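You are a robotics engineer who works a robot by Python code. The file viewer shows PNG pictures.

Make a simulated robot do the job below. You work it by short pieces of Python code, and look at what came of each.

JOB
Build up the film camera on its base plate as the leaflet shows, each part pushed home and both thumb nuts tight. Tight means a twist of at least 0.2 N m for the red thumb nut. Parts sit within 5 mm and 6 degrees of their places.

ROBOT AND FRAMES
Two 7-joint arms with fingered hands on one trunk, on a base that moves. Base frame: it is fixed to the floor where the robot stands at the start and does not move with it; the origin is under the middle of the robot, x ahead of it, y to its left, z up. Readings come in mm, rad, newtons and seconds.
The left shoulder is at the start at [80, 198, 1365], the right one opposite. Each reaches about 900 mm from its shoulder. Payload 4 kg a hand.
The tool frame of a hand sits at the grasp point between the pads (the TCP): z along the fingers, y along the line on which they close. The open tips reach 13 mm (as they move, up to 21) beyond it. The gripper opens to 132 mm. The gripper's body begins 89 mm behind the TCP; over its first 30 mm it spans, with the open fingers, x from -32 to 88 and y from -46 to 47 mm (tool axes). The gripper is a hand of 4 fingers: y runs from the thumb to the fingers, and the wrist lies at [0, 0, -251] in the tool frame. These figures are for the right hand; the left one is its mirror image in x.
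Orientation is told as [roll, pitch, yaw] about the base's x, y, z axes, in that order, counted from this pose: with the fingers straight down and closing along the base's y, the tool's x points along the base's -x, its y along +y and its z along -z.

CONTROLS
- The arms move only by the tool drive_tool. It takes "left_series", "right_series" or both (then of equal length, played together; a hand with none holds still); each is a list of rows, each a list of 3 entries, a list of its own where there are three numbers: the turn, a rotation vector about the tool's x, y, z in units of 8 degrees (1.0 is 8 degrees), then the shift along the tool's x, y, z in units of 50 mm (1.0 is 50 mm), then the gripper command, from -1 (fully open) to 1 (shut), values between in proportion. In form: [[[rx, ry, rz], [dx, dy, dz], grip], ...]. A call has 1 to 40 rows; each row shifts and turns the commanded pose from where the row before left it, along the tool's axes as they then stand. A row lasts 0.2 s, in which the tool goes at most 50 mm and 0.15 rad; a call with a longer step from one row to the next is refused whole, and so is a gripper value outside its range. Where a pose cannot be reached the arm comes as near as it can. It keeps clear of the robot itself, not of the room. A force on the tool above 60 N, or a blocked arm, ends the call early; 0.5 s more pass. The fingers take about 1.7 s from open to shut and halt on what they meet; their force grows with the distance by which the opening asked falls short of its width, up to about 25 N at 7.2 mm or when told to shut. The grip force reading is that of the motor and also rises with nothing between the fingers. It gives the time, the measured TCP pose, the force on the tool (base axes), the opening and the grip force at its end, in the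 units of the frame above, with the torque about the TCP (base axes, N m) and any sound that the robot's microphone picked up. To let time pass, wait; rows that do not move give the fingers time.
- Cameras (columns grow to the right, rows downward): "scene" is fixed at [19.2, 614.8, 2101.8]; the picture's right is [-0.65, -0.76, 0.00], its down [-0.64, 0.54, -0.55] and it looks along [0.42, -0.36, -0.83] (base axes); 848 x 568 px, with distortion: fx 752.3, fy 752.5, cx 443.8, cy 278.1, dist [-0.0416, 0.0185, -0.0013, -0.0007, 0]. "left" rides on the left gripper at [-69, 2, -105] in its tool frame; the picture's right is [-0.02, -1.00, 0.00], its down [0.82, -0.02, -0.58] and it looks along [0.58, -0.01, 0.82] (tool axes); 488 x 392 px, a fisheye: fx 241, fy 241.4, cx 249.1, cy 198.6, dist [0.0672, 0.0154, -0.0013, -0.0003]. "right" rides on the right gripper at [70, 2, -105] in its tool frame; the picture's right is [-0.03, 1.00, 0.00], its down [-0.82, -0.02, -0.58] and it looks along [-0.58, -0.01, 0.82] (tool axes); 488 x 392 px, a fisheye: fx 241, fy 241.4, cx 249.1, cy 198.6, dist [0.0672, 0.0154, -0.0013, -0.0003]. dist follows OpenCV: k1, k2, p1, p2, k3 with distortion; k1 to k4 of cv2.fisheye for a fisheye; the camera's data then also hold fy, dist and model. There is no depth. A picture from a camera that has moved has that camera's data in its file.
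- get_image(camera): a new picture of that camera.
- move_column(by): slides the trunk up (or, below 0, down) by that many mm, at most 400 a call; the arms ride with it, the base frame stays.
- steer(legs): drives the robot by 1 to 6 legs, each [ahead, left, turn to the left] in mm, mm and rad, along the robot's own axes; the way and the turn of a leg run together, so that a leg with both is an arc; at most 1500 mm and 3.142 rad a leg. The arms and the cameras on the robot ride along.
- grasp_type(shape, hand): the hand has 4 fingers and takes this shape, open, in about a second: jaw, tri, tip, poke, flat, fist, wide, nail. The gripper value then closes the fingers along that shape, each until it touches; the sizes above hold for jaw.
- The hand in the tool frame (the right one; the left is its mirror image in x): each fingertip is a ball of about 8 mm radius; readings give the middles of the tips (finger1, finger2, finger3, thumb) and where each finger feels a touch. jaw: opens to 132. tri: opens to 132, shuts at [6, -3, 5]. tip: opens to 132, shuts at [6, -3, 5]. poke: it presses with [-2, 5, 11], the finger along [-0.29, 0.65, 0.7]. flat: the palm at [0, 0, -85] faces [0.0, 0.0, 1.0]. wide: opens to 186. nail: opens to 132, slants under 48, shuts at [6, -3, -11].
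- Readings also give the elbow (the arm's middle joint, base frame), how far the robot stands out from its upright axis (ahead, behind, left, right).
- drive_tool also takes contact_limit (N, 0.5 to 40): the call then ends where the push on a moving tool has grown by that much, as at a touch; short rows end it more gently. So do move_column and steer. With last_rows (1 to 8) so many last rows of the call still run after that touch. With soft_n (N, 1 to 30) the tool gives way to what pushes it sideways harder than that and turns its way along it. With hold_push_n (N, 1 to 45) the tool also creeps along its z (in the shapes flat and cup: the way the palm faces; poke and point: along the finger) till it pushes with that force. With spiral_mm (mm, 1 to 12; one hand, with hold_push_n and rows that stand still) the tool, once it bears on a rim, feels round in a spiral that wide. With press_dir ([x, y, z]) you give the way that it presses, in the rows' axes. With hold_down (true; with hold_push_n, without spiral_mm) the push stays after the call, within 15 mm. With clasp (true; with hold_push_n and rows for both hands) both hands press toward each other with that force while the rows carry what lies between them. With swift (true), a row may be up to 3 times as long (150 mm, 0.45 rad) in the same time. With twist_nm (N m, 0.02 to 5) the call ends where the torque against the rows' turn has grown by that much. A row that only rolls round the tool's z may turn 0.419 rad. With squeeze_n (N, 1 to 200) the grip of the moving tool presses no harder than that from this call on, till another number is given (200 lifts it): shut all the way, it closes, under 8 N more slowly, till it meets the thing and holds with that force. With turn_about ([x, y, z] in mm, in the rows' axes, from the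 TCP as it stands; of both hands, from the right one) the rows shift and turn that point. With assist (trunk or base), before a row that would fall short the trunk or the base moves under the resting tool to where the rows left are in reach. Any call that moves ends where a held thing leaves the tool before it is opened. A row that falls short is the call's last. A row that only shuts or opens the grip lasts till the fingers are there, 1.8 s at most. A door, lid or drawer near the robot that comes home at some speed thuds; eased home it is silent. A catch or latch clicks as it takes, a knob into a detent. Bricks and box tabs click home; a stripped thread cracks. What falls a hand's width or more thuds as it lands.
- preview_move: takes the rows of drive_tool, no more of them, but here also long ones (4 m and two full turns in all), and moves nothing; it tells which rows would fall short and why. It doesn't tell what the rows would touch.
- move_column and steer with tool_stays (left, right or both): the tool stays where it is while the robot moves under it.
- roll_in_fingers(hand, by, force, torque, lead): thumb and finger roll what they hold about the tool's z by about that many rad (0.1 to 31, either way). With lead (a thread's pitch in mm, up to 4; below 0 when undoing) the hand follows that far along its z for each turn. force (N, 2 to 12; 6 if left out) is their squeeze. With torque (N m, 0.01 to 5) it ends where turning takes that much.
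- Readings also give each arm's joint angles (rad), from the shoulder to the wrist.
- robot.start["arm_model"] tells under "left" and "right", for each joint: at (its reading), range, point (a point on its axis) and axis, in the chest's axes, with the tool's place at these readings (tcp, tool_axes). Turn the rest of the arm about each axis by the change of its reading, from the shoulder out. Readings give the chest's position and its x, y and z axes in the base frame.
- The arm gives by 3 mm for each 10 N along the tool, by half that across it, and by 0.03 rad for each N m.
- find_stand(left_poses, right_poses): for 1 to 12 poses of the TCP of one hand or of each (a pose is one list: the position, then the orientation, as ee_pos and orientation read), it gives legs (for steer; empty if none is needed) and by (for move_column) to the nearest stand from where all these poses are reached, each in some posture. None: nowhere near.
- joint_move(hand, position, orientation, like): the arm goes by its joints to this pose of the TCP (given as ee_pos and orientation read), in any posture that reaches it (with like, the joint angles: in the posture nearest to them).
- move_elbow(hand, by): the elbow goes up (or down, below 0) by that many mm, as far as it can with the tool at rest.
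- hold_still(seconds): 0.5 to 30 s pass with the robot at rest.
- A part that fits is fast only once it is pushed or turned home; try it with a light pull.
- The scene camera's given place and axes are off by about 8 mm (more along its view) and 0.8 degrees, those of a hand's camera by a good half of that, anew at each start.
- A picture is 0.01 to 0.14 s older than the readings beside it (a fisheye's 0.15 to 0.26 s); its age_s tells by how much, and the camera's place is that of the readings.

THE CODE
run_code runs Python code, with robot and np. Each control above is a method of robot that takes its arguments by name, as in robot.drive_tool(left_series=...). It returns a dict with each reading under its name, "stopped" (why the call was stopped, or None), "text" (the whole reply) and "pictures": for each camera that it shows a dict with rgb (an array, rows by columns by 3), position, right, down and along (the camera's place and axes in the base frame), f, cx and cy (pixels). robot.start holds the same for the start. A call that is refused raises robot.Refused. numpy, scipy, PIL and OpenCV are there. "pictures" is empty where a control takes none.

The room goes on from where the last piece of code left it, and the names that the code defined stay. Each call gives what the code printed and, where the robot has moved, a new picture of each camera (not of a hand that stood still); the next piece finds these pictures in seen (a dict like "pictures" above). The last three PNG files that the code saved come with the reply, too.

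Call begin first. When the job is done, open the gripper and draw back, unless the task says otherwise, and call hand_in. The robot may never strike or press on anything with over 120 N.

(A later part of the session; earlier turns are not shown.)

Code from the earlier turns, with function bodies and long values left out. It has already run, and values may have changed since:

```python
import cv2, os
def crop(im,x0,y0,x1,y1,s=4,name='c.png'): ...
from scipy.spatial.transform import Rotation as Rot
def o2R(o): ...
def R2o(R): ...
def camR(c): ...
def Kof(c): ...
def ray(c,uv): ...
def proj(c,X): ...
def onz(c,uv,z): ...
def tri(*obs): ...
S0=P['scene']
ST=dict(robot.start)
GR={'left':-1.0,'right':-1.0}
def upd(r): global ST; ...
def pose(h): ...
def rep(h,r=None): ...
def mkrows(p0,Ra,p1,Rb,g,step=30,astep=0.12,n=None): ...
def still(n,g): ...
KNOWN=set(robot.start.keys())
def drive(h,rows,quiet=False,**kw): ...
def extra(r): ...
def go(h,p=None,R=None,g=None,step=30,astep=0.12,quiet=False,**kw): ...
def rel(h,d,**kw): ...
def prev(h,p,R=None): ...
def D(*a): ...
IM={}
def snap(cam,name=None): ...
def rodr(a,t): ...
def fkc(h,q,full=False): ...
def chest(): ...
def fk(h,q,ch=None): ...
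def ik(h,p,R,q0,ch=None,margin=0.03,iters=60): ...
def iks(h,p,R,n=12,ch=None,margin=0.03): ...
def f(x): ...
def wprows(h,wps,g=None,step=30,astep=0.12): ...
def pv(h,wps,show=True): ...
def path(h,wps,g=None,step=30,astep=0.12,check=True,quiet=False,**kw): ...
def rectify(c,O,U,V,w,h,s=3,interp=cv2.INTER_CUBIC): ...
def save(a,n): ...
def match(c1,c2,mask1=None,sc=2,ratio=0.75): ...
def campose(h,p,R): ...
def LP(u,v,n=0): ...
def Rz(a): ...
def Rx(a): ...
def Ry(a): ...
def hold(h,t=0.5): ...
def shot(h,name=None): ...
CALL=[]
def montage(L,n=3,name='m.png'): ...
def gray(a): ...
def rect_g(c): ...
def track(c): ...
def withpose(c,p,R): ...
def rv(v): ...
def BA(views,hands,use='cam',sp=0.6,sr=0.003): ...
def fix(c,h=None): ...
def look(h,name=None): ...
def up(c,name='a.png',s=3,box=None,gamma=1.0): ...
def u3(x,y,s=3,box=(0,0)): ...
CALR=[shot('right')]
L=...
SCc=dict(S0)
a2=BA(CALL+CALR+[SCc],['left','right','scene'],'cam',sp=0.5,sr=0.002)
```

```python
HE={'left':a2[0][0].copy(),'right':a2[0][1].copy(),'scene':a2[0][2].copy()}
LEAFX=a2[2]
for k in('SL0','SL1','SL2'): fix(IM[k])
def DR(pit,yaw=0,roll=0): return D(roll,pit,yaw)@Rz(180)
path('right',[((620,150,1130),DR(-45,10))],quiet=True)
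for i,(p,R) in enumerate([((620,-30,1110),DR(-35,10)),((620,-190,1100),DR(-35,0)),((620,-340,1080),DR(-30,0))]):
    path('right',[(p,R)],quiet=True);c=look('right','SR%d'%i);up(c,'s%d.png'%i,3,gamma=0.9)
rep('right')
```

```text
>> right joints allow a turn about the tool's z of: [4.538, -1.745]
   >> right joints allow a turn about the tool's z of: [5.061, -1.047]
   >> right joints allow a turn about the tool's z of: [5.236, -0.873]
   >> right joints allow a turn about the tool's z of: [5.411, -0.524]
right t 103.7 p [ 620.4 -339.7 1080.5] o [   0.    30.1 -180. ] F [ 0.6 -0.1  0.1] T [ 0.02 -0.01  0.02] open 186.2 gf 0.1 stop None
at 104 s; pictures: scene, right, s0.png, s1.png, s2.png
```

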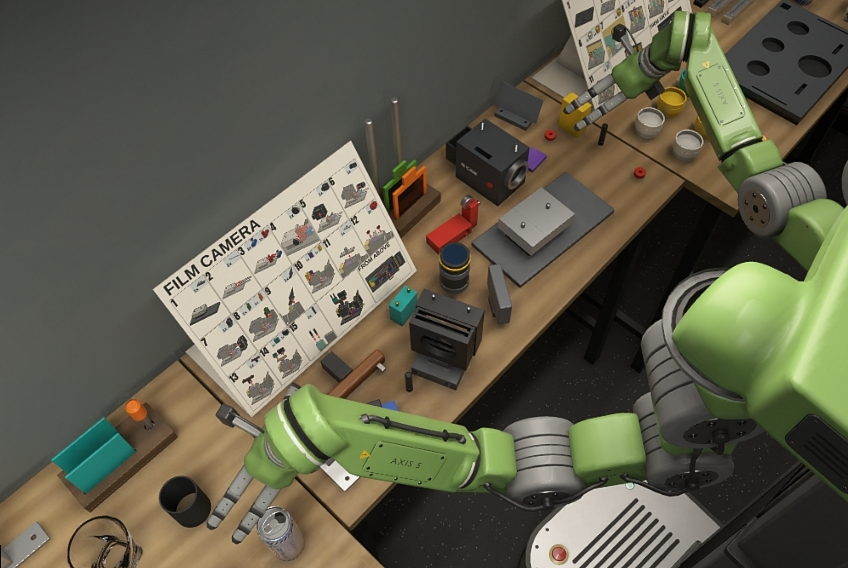

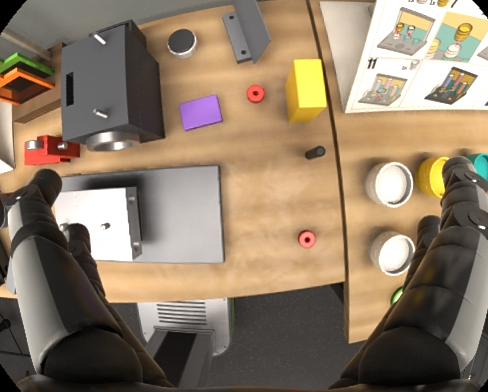

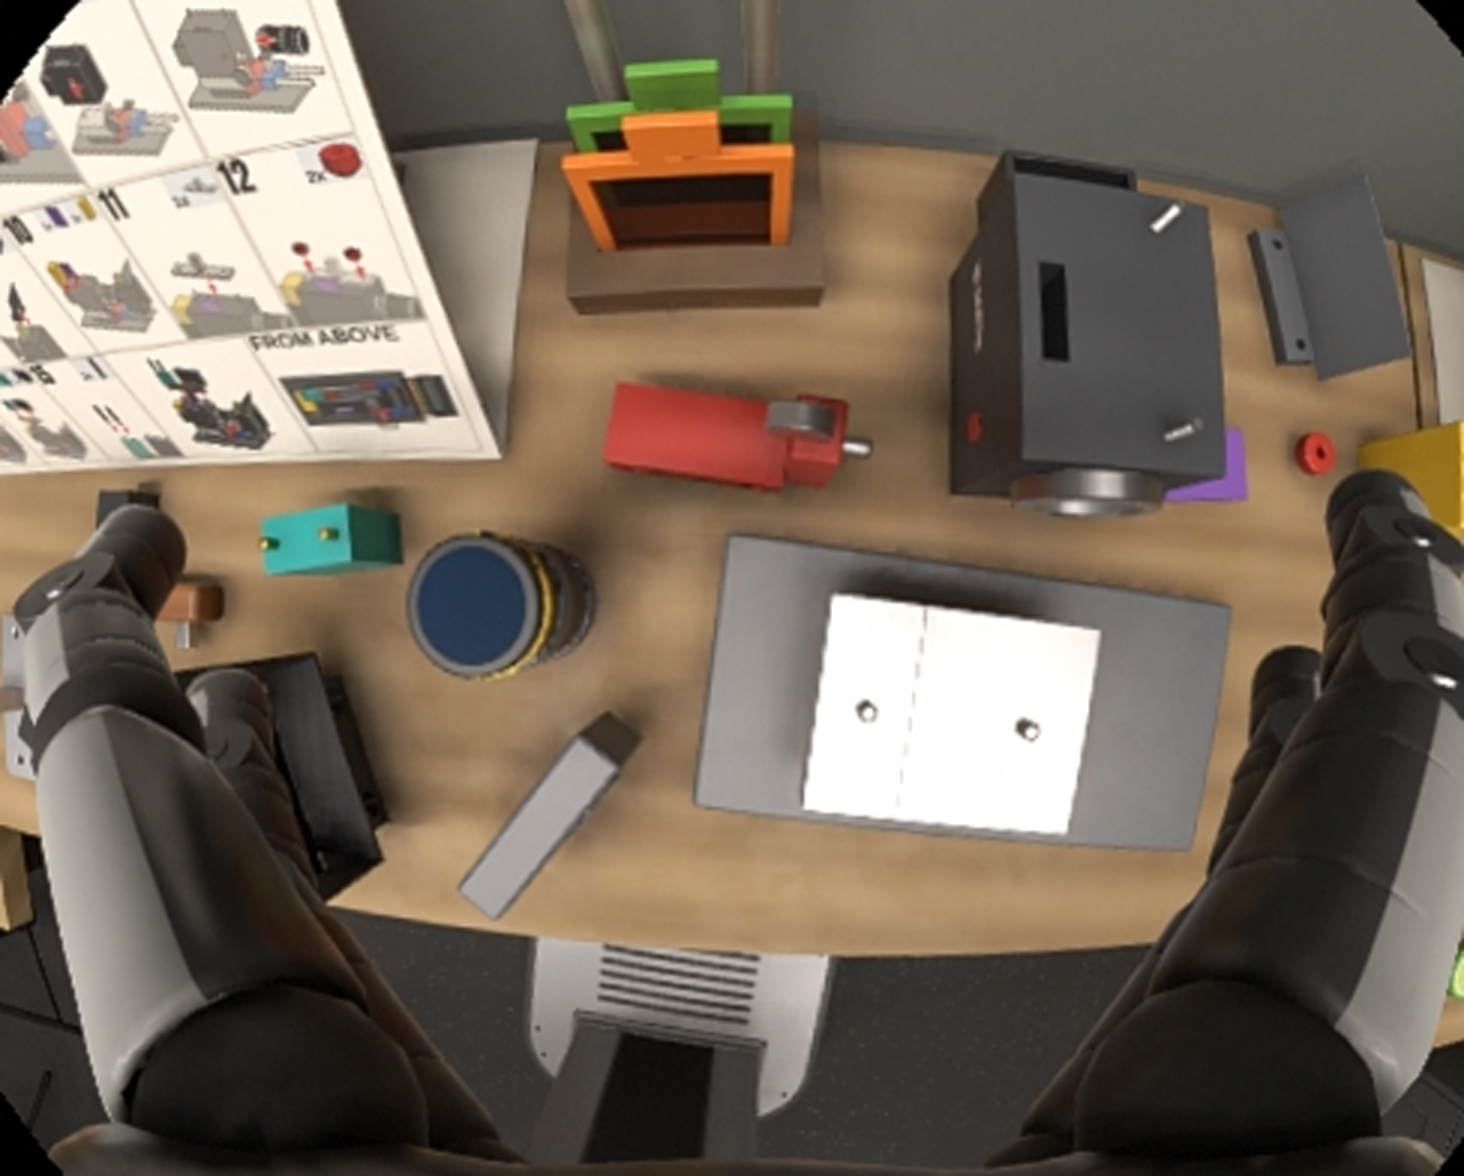

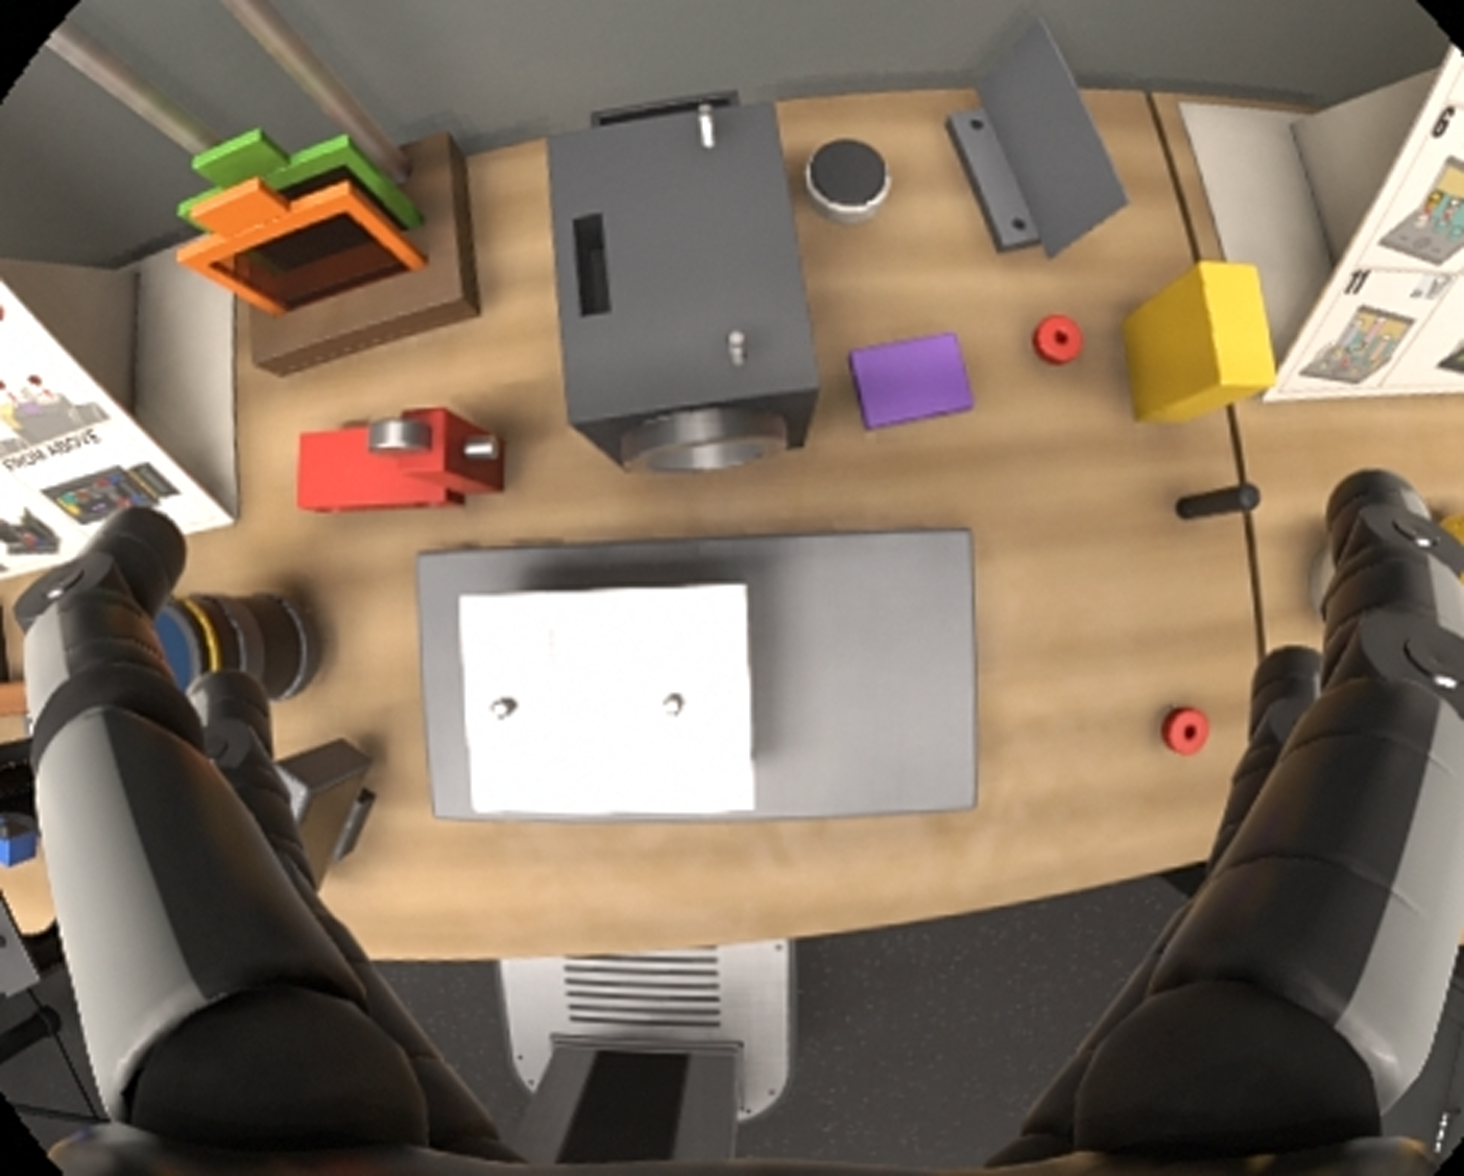

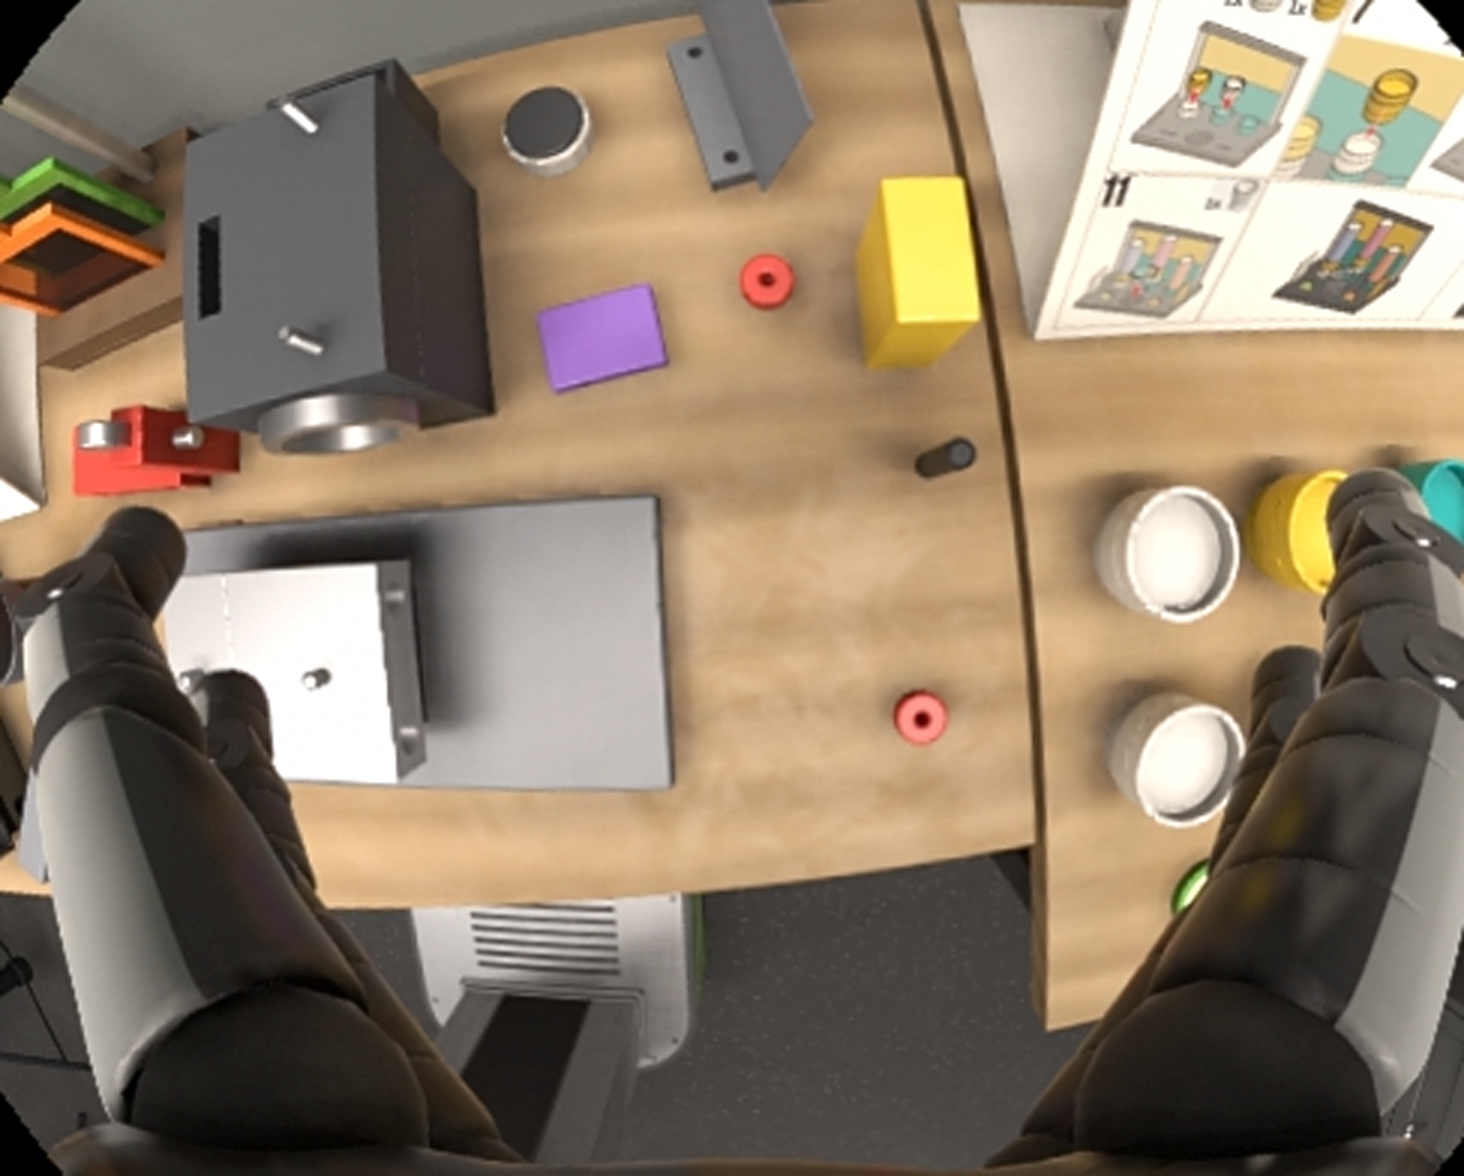

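```python
PT={}
def T(name,s=3,**kw):
    X,e=tri(*[(IM[k],u3(*v,s=s)) for k,v in kw.items()]);PT[name]=X;print(name,np.round(X,1),'e',np.abs(e).max());return X
T('plFL',SR0=(731,535),SR1=(418,553),SL2=(998,322));T('plFR',SR0=(1229,607),SR1=(969,531),SR2=(657,496));T('plNL',SR0=(696,803),SR1=(434,816),SL2=(1033,578));T('plNR',SR0=(1190,849),SR1=(976,806),SR2=(670,786))
T('bkFL',SR0=(833,595),SR1=(460,597),SL2=(1140,337));T('bkFR',SR0=(1100,630),SR1=(746,585),SR2=(377,563));T('bkNL',SR0=(804,808),SR1=(472,809),SL2=(1167,533));T('bkNR',SR0=(1067,833),SR1=(753,809),SR2=(399,779))
T('pin1',SR0=(867,714),SR1=(499,709));T('pin2',SR0=(1031,731),SR1=(673,707),SR2=(312,680))
T('bdFL',SR0=(1014,183),SR1=(547,138),SR2=(186,145));T('bdFR',SR0=(1208,207),SR1=(776,102),SR2=(372,79));T('bdNL',SR0=(1023,459),SR1=(571,423),SR2=(188,420));T('bdNR',SR0=(1226,477),SR1=(819,387),SR2=(387,371));T('bdNRb',SR1=(803,447),SR2=(494,413))
T('stud1',SR0=(1179,205),SR1=(705,108),SR2=(284,106));T('stud2',SR0=(1195,428),SR1=(737,339),SR2=(285,334))
T('slot1',SR0=(1040,263),SR1=(573,217),SR2=(198,226));T('slot2',SR0=(1064,264),SR1=(601,213),SR2=(221,216));T('slot3',SR0=(1069,360),SR1=(610,311),SR2=(221,312));T('slot4',SR0=(1043,359),SR1=(581,316),SR2=(199,320))
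T('pockL',SR0=(1003,152),SR1=(592,113),SR2=(268,103));T('pockR',SR0=(1135,171),SR1=(738,92),SR2=(396,59))
T('knob',SR1=(848,172),SR2=(546,122));T('nut1',SR0=(1320,453),SR1=(1061,338),SR2=(767,279));T('nut2',SR1=(1189,732),SR2=(922,719));T('ant2',SR1=(1246,497),SR2=(962,453))
T('yel1',SR1=(1202,263),SR2=(883,180));T('yel2',SR1=(1255,265),SR2=(961,177));T('yel3',SR1=(1274,385),SR2=(977,319));T('yel4',SR1=(1222,388),SR2=(898,322))
T('pur1',SR1=(851,351),SR2=(539,311));T('pur2',SR1=(955,334),SR2=(650,285));T('pur3',SR1=(972,403),SR2=(666,360));T('pur4',SR1=(868,425),SR2=(556,387))
T('flagh1',SR0=(1278,243),SR1=(977,124),SR2=(695,52));T('flagh2',SR0=(1300,344),SR1=(1019,224),SR2=(731,156));T('flagtip',SR0=(1409,358),SR1=(1127,202),SR2=(812,120))
T('red1',SR0=(617,384),SR1=(301,434),SL2=(857,199));T('red2',SR0=(605,462),SR1=(299,508),SL2=(862,277));T('redpin',SR0=(869,448),SR1=(495,448),SR2=(193,438));T('redwheel',SR0=(798,418),SR1=(395,435),SR2=(97,434))
T('lens',SR0=(472,604),SL2=(872,413),SL1=(1293,412))
T('orangetabL',SR0=(623,119),SR1=(191,207));T('orangetabR',SR0=(718,114),SR1=(263,183));T('greentabL',SR0=(627,68),SR1=(193,160));T('greentabR',SR0=(717,63),SR1=(260,132))
T('orL',SR0=(565,160),SR1=(180,258));T('orR',SR0=(793,148),SR1=(349,186));T('standNR',SR0=(824,288),SR1=(464,301));T('standFR',SR1=(447,133),SR2=(186,128));T('standNL',SR0=(569,297),SR1=(254,363))
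S0f=fix(dict(S0),'scene');IM['S0']=S0f
print(proj(S0f,[PT[k] for k in('plFL','plNL','plFR','pin1','pin2','stud1','stud2','nut1','ant2')]))
IM['Rp']=fix(CALR[0]);IM['Rq']=fix(CALR[-1])
print(tri((S0f,(369,121)),(IM['Rp'],(449.5,72)),(IM['Rq'],(453.5,27))))
```

```text
plFL [640.5 -16.  872.3] e 0.8
plFR [ 645.7 -293.4  868.8] e 0.5
plNL [505.6 -18.3 874.3] e 0.7
plNR [ 509.1 -295.1  872.1] e 0.8
bkFL [618.7 -64.1 927.1] e 0.9
bkFR [ 621.1 -184.9  927.7] e 0.7
bkNL [528.3 -65.9 930.9] e 0.9
bkNR [ 529.7 -186.1  928.6] e 1.1
pin1 [572.5 -84.3 937.8] e 0.6
pin2 [ 574.5 -155.5  938.3] e 0.8
bdFL [ 796.8 -112.1  968.5] e 2.5
bdFR [ 806.5 -201.   969.7] e 0.8
bdNL [ 679.8 -124.6  968.7] e 1.3
bdNR [ 689.2 -213.7  968.3] e 0.6
bdNRb [ 690.  -213.   861.7] e 0.4
stud1 [ 790.4 -175.6  987.8] e 1.3
stud2 [ 700.5 -185.4  988. ] e 1.5
slot1 [ 759.5 -124.3  969.4] e 0.9
slot2 [ 761.8 -134.7  968. ] e 0.3
slot3 [ 721.2 -139.1  968.6] e 0.3
slot4 [ 719.6 -128.4  968.9] e 0.7
pockL [ 839.5 -118.2  926.4] e 0.8
pockR [ 845.8 -186.   927.7] e 0.2
knob [ 834.7 -241.   874.1] e 0.0
nut1 [ 744.  -346.4  873.6] e 0.5
nut2 [ 540.7 -413.7  874.1] e 0.1
ant2 [ 658.9 -422.   912.7] e 0.2
yel1 [ 759.4 -389.4  942.4] e 0.1
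yel2 [ 762.3 -419.6  941.4] e 0.1
yel3 [ 706.  -422.2  940.2] e 0.2
yel4 [ 703.  -392.   941.9] e 0.9
pur1 [ 737.  -238.1  868.1] e 0.3
pur2 [ 746.1 -291.7  868.1] e 0.0
pur3 [ 710.1 -298.6  866.7] e 0.2
pur4 [ 699.9 -245.5  864.6] e 0.3
flagh1 [ 870.3 -314.4  871.5] e 0.1
flagh2 [ 808.8 -331.1  870.7] e 0.4
flagtip [ 794.4 -365.4  925.5] e 0.9
red1 [705.8  49.4 885.2] e 0.9
red2 [667.3  51.6 880.6] e 0.8
redpin [684.9 -73.  911.1] e 0.9
redwheel [687.  -39.2 941.3] e 0.9
lens [594.5  73.7 963.6] e 1.8
orangetabL [785.3  43.7 986.7] e 0.6
orangetabR [791.5   8.3 983.9] e 0.5
greentabL [808.9  46.8 987.9] e 0.4
greentabR [815.2  12.3 986.5] e 0.1
orL [779.   72.  961.9] e 0.6
orR [794.8 -20.9 962.6] e 0.0
standNR [769.5 -43.2 882. ] e 0.1
standFR [870.5 -26.9 886.5] e 0.0
standNL [748.8  83.8 884.9] e 0.7
[[471.91 241.55]
 [519.67 283.1 ]
 [565.66 172.18]
 [522.8  224.5 ]
 [548.   204.69]
 [482.2  121.63]
 [516.36 143.93]
 [550.5  133.43]
 [605.01 125.8 ]]
(array([ 836.42,   68.52, 1116.05]), [[-0.4, 0.1], [0.8, -0.4], [0.0, 0.9]])
at 104 s; pictures: none, as the robot has not moved
```

```python
ZT=862.
_extra=extra
def extra(r):
    for l in r['text'].split('\n'):
        k=l.split(':')[0]
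        if k not in KNOWN and l.strip() and 'joints allow' not in k: print('   >>',l[:500])
def grip(h,g,n=1,quiet=True,**kw): return drive(h,still(n,g),quiet=quiet,**kw)
def shape(h,s):
    r=upd(robot.grasp_type(shape=s,hand=h));GR[h]=-1.0;return r
path('left',[((500,300,1120),D(0,-30,0))],quiet=True)
path('right',[((560,-200,1120),DR(-30,0))],quiet=True)
ims=[];FT={}
for s in('jaw','tri','tip','nail'):
    shape('right',s)
    for g in(-1,-0.3,0.3,0.7,1):
        grip('right',g);FT[s,g]=np.array(ST['right_fingertips'])
        print(s,g,ST['right_opening'],ST['right_grasp_force'],np.round(FT[s,g]).tolist())
        if g in(-1,0.3,1): ims.append(look('right'))
montage(ims,3)
shape('right','jaw')
```

```text
>> left_mean force: [-0.24, 0.2, 0.16]
   >> right_mean force: [0.12, -0.13, 0.0]
jaw -1 132.0 0.1 [[18.0, 74.0, 5.0], [-18.0, 74.0, 5.0], [-19.0, -75.0, 5.0], [18.0, -74.0, 6.0]]
   >> left_mean force: [-0.12, -0.18, -0.18]
   >> right_mean force: [-0.13, -0.05, 0.16]
jaw -0.3 86.6 0.0 [[18.0, 50.0, 6.0], [-18.0, 50.0, 6.0], [-19.0, -50.0, 6.0], [19.0, -51.0, 6.0]]
   >> left_mean force: [0.27, -0.24, 0.1]
   >> right_mean force: [0.21, 0.02, -0.09]
jaw 0.3 44.7 0.1 [[17.0, 31.0, 5.0], [-18.0, 30.0, 5.0], [-18.0, -30.0, 5.0], [17.0, -32.0, 4.0]]
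   >> left_mean force: [0.13, 0.28, 0.36]
   >> right_mean force: [-0.01, 0.09, 0.13]
jaw 0.7 19.2 0.1 [[18.0, 16.0, 6.0], [-18.0, 16.0, 5.0], [-18.0, -16.0, 5.0], [18.0, -18.0, 5.0]]
   >> left_mean force: [-0.1, 0.16, -0.02]
   >> right_mean force: [0.02, 0.06, 0.05]
jaw 1 0.0 24.7 [[18.0, 7.0, 5.0], [-18.0, 6.0, 5.0], [-18.0, -5.0, 6.0], [18.0, -5.0, 6.0]]
   >> left_mean force: [0.35, -0.25, -0.09]
   >> right_mean force: [-0.35, -0.26, -0.04]
tri -1 131.2 0.0 [[18.0, 73.0, 5.0], [-18.0, 74.0, 5.0], [-18.0, -74.0, 6.0], [18.0, -73.0, 5.0]]
   >> left_mean force: [0.12, -0.02, -0.05]
   >> right_mean force: [-0.2, -0.27, 0.12]
tri -0.3 83.2 0.0 [[18.0, 50.0, 5.0], [-18.0, 50.0, 5.0], [-18.0, -50.0, 5.0], [18.0, -51.0, 5.0]]
   >> left_mean force: [0.18, 0.05, 0.07]
   >> right_mean force: [-0.1, -0.07, -0.05]
tri 0.3 45.0 0.1 [[18.0, 30.0, 5.0], [-18.0, 30.0, 5.0], [-18.0, -30.0, 5.0], [18.0, -30.0, 6.0]]
   >> left_mean force: [-0.07, 0.25, 0.03]
   >> right_mean force: [-0.05, 0.28, -0.03]
tri 0.7 19.1 0.0 [[18.0, 16.0, 4.0], [-18.0, 17.0, 5.0], [-18.0, -16.0, 5.0], [18.0, -18.0, 5.0]]
   >> left_mean force: [-0.36, 0.04, -0.17]
   >> right_mean force: [0.07, -0.1, 0.06]
tri 1 0.0 24.6 [[18.0, 6.0, 6.0], [-18.0, 5.0, 5.0], [-18.0, -6.0, 5.0], [18.0, -5.0, 5.0]]
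   >> left_mean force: [0.39, -0.06, -0.23]
   >> right_mean force: [0.09, -0.02, -0.26]
tip -1 130.9 0.1 [[18.0, 74.0, 6.0], [-18.0, 74.0, 5.0], [-18.0, -73.0, 5.0], [17.0, -74.0, 5.0]]
   >> left_mean force: [0.06, -0.12, -0.09]
   >> right_mean force: [0.3, 0.1, 0.06]
tip -0.3 83.3 0.0 [[18.0, 51.0, 5.0], [-18.0, 51.0, 5.0], [-18.0, -50.0, 5.0], [18.0, -51.0, 5.0]]
   >> left_mean force: [0.05, 0.35, 0.26]
   >> right_mean force: [0.16, -0.15, -0.01]
tip 0.3 41.8 0.0 [[18.0, 27.0, 5.0], [-18.0, 27.0, 5.0], [-18.0, -27.0, 6.0], [18.0, -29.0, 5.0]]
   >> left_mean force: [-0.11, 0.3, 0.36]
   >> right_mean force: [-0.13, 0.19, -0.14]
tip 0.7 18.8 0.1 [[18.0, 16.0, 5.0], [-18.0, 15.0, 5.0], [-18.0, -16.0, 5.0], [18.0, -17.0, 5.0]]
   >> left_mean force: [-0.11, 0.13, 0.07]
   >> right_mean force: [0.14, 0.01, -0.2]
tip 1 0.1 25.5 [[18.0, 5.0, 5.0], [-18.0, 5.0, 4.0], [-19.0, -5.0, 4.0], [18.0, -4.0, 4.0]]
   >> left_mean force: [0.27, -0.08, -0.15]
   >> right_mean force: [0.27, -0.36, 0.04]
nail -1 131.3 0.0 [[18.0, 74.0, 6.0], [-18.0, 73.0, 6.0], [-18.0, -74.0, 6.0], [18.0, -74.0, 6.0]]
   >> left_mean force: [0.05, 0.09, -0.08]
   >> right_mean force: [0.07, -0.01, -0.1]
nail -0.3 86.2 0.1 [[18.0, 51.0, 5.0], [-18.0, 51.0, 5.0], [-18.0, -51.0, 5.0], [18.0, -51.0, 6.0]]
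   >> left_mean force: [-0.17, 0.15, -0.09]
   >> right_mean force: [0.12, -0.18, -0.02]
nail 0.3 47.6 0.1 [[18.0, 31.0, -11.0], [-18.0, 32.0, -11.0], [-18.0, -31.0, -10.0], [18.0, -32.0, -10.0]]
   >> left_mean force: [0.06, 0.02, -0.18]
   >> right_mean force: [-0.12, 0.3, 0.12]
nail 0.7 18.2 0.0 [[18.0, 18.0, -11.0], [-18.0, 18.0, -11.0], [-18.0, -18.0, -11.0], [18.0, -18.0, -11.0]]
   >> left_mean force: [0.09, -0.04, -0.03]
   >> right_mean force: [0.04, -0.09, 0.07]
nail 1 0.0 24.9 [[19.0, 5.0, -12.0], [-18.0, 6.0, -11.0], [-18.0, -6.0, -12.0], [18.0, -7.0, -12.0]]
at 144 s; pictures: scene, right, left, m.png
```

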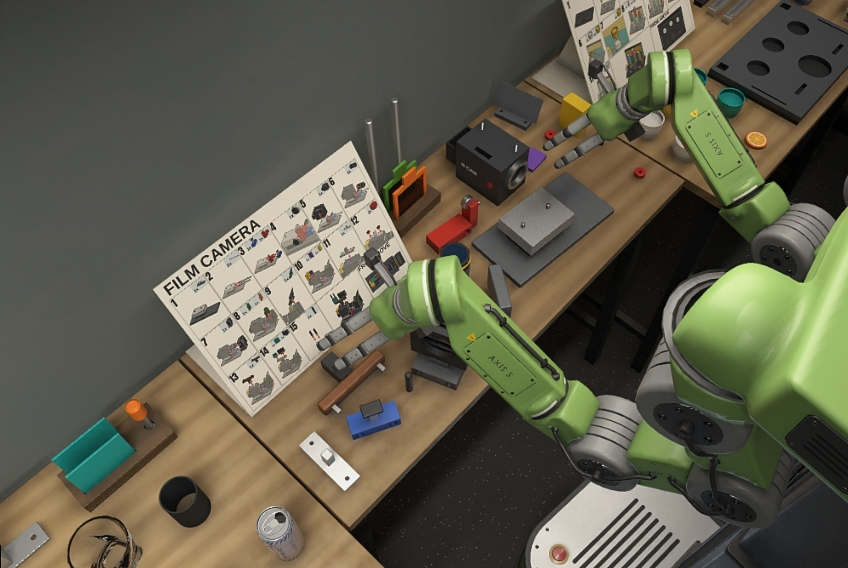

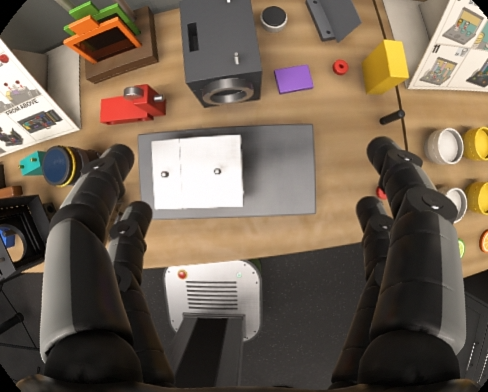

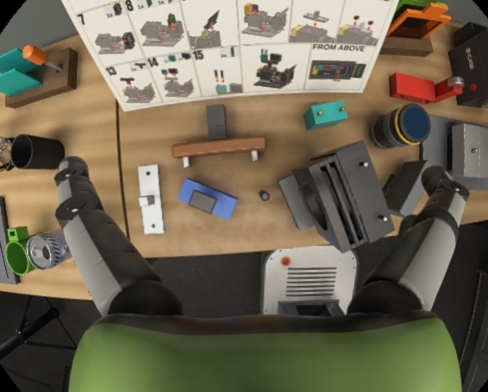

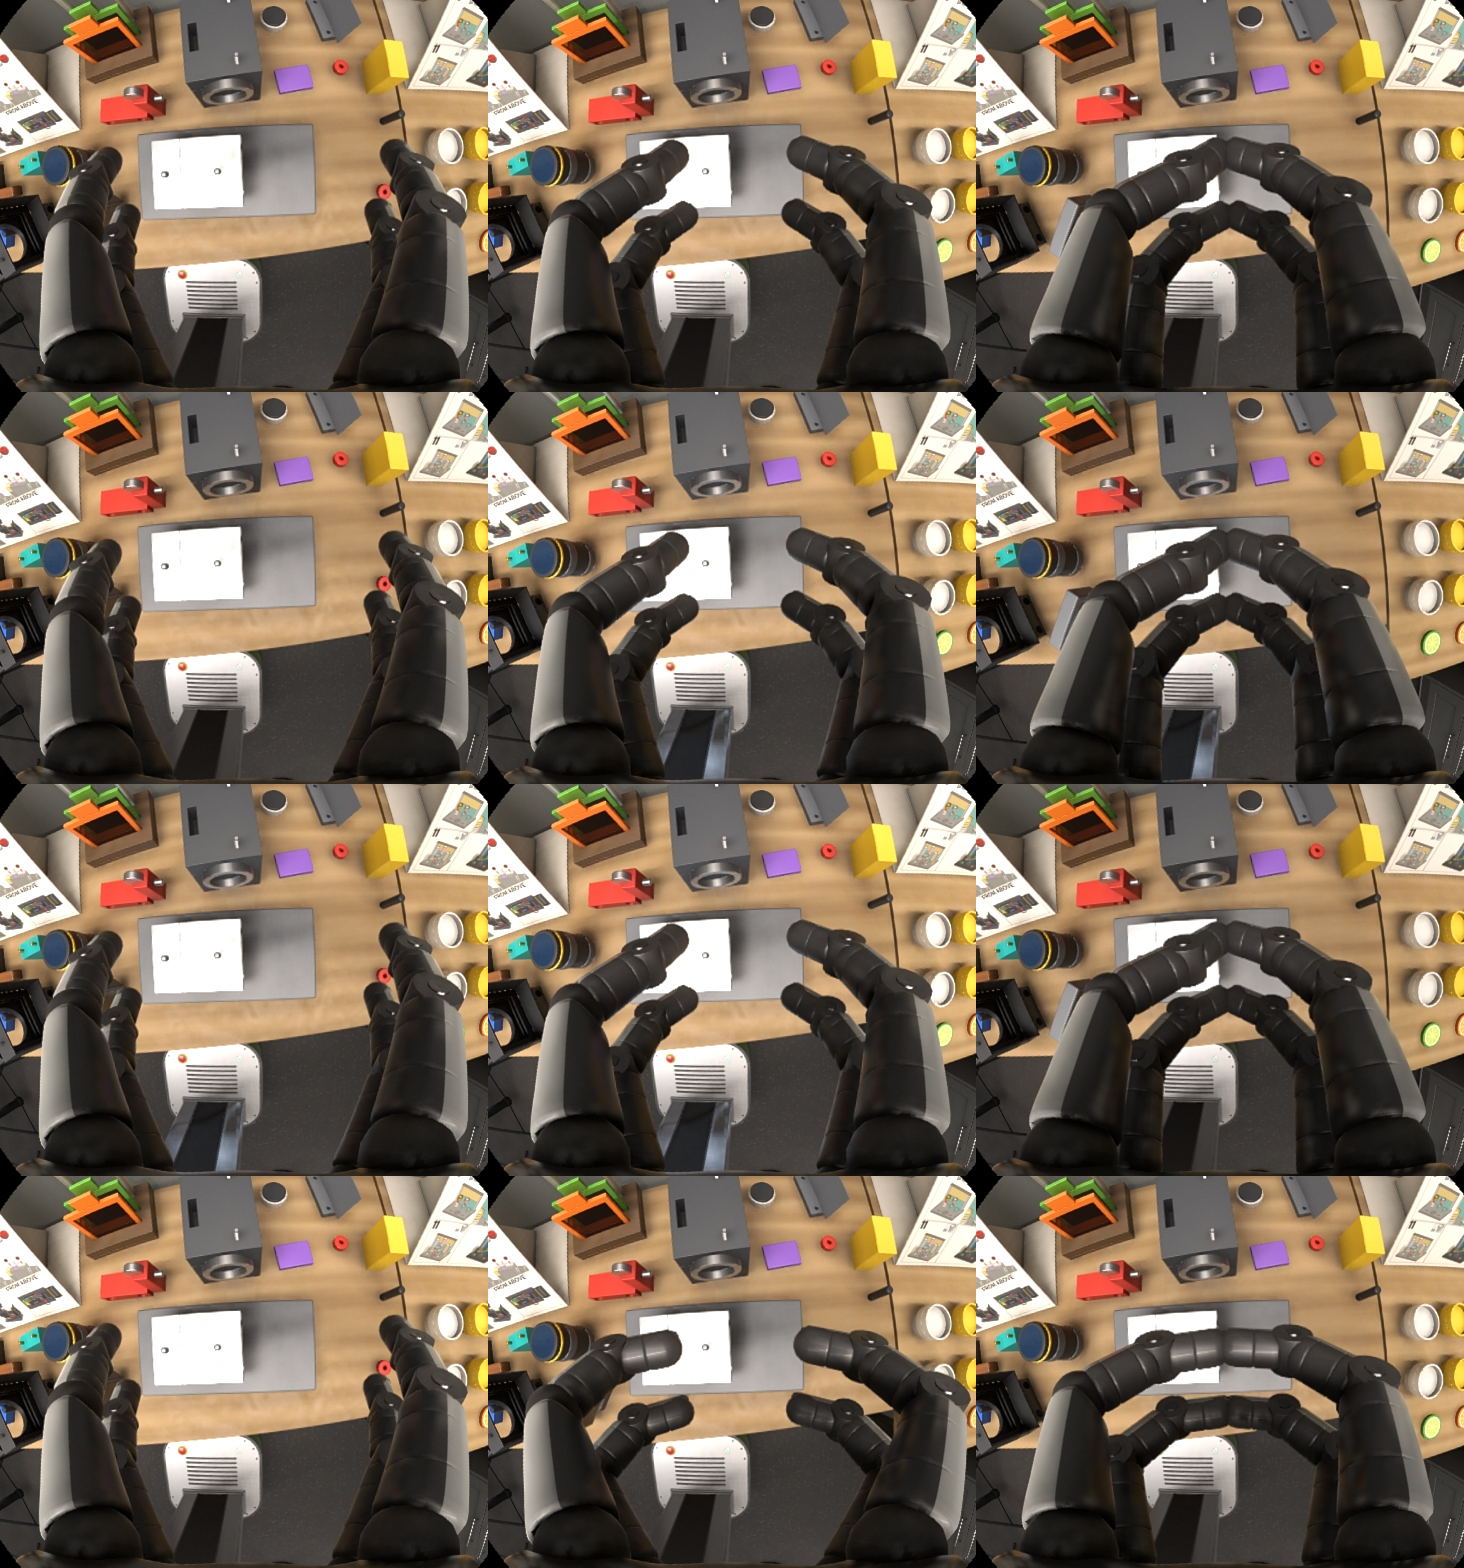

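```python
def grid(img,s,x0,y0,dx=1,dy=1,step=20,col=(255,255,0)):
    img=img.copy();h,w=img.shape[:2]
    for v in np.arange(np.ceil(min(x0,x0+dx*w/s)/step)*step,max(x0,x0+dx*w/s),step):
        px=int((v-x0)*dx*s);img[::4,min(px,w-1)]=col;cv2.putText(img,'%d'%v,(px+2,12),0,0.4,col,1)
    for v in np.arange(np.ceil(min(y0,y0+dy*h/s)/step)*step,max(y0,y0+dy*h/s),step):
        py=int((v-y0)*dy*s);img[min(py,h-1),::4]=col;cv2.putText(img,'%d'%v,(2,py-2),0,0.4,col,1)
    return img
o=[]
for k in (0,1,2,11):
    c=ims[k];p,R=c['tp'],c['tR']
    a=rectify(c,p+R@[18,-110,30],R[:,1],-R[:,2],220,130,3.2);a=(255*(a/255.)**0.6).astype(np.uint8)
    a=grid(a,3.2,-110,30,1,-1);o.append(a)
montage(o,2)
_extra2=extra
def hold(h,t=0.5):
    return upd(robot.hold_still(seconds=t))
def extra(r):
    for l in r['text'].split('\n'):
        k=l.split(':')[0]
        if k not in KNOWN and l.strip() and 'joints allow' not in k and 'mean force' not in k: print('   >>',l[:500])
```

```text
at 144 s; pictures: m.png
```

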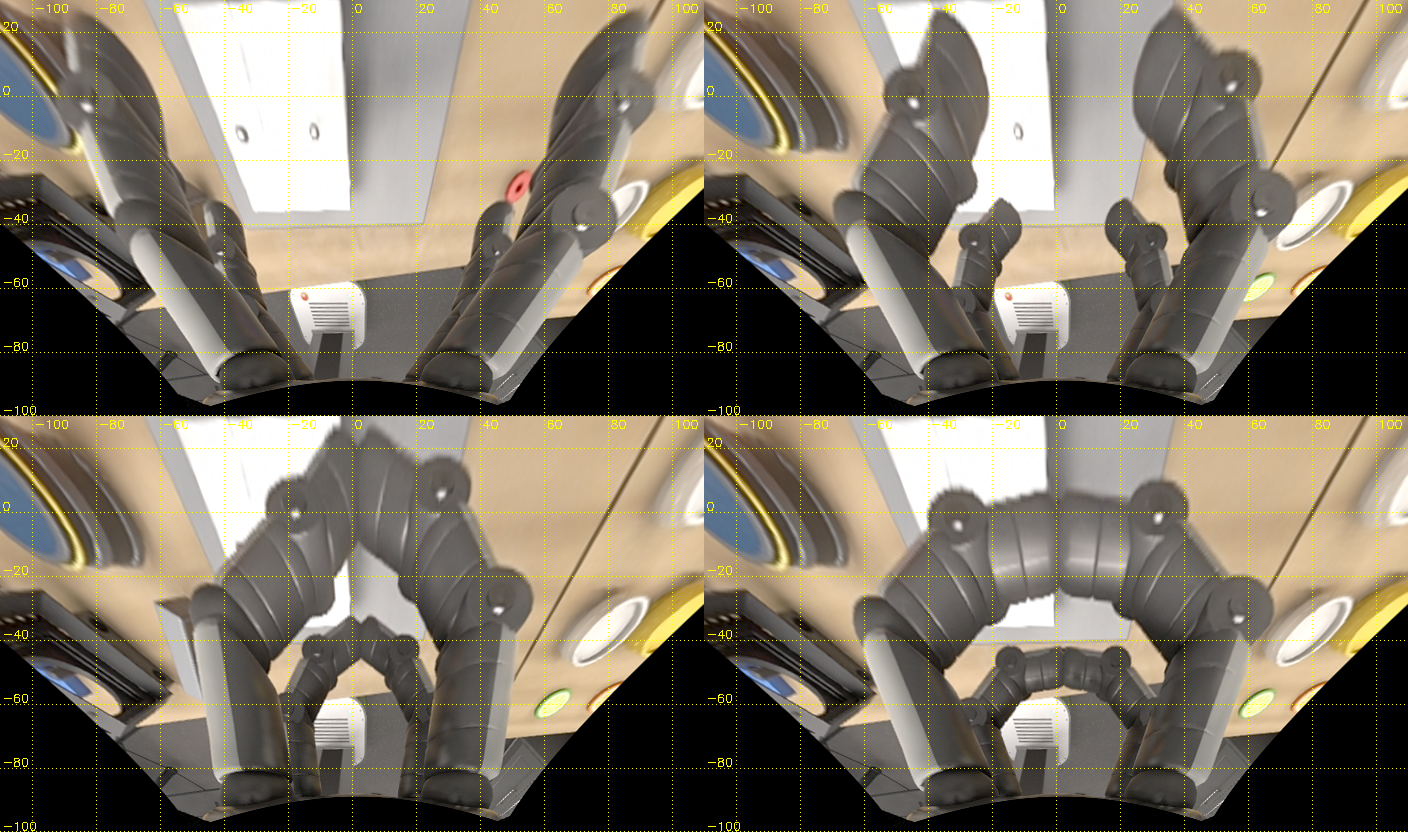

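```python
def Rzx(z,x):
    z=np.array(z,float);z/=np.linalg.norm(z);x=np.array(x,float);x=x-z*(x@z);x/=np.linalg.norm(x);return np.array([x,np.cross(z,x),z]).T
path('right',[((560,-290,1060),D(0,0,90)),((560,-270,950),None)])
c=look('right','H1');up(c,'a.png',3,gamma=0.8)
path('right',[((590,-240,985),D(0,0,90)@Ry(-15))])
c=look('right','H2');up(c,'b.png',3,gamma=0.8)
```

```text
right t 148.0 p [ 559.5 -271.6  950.9] o [ 0.1  0.  90.1] F [ 0.1 -0.2  0.2] T [-0.03  0.01 -0.02] open 132.3 gf 0.1 stop None
right t 149.5 p [ 589.7 -238.8  984. ] o [ -0.1 -14.7  90.1] F [-0.2  0.6  0.3] T [-0.01  0.   -0.02] open 132.3 gf 0.1 stop None
at 150 s; pictures: scene, right, a.png, b.png
```

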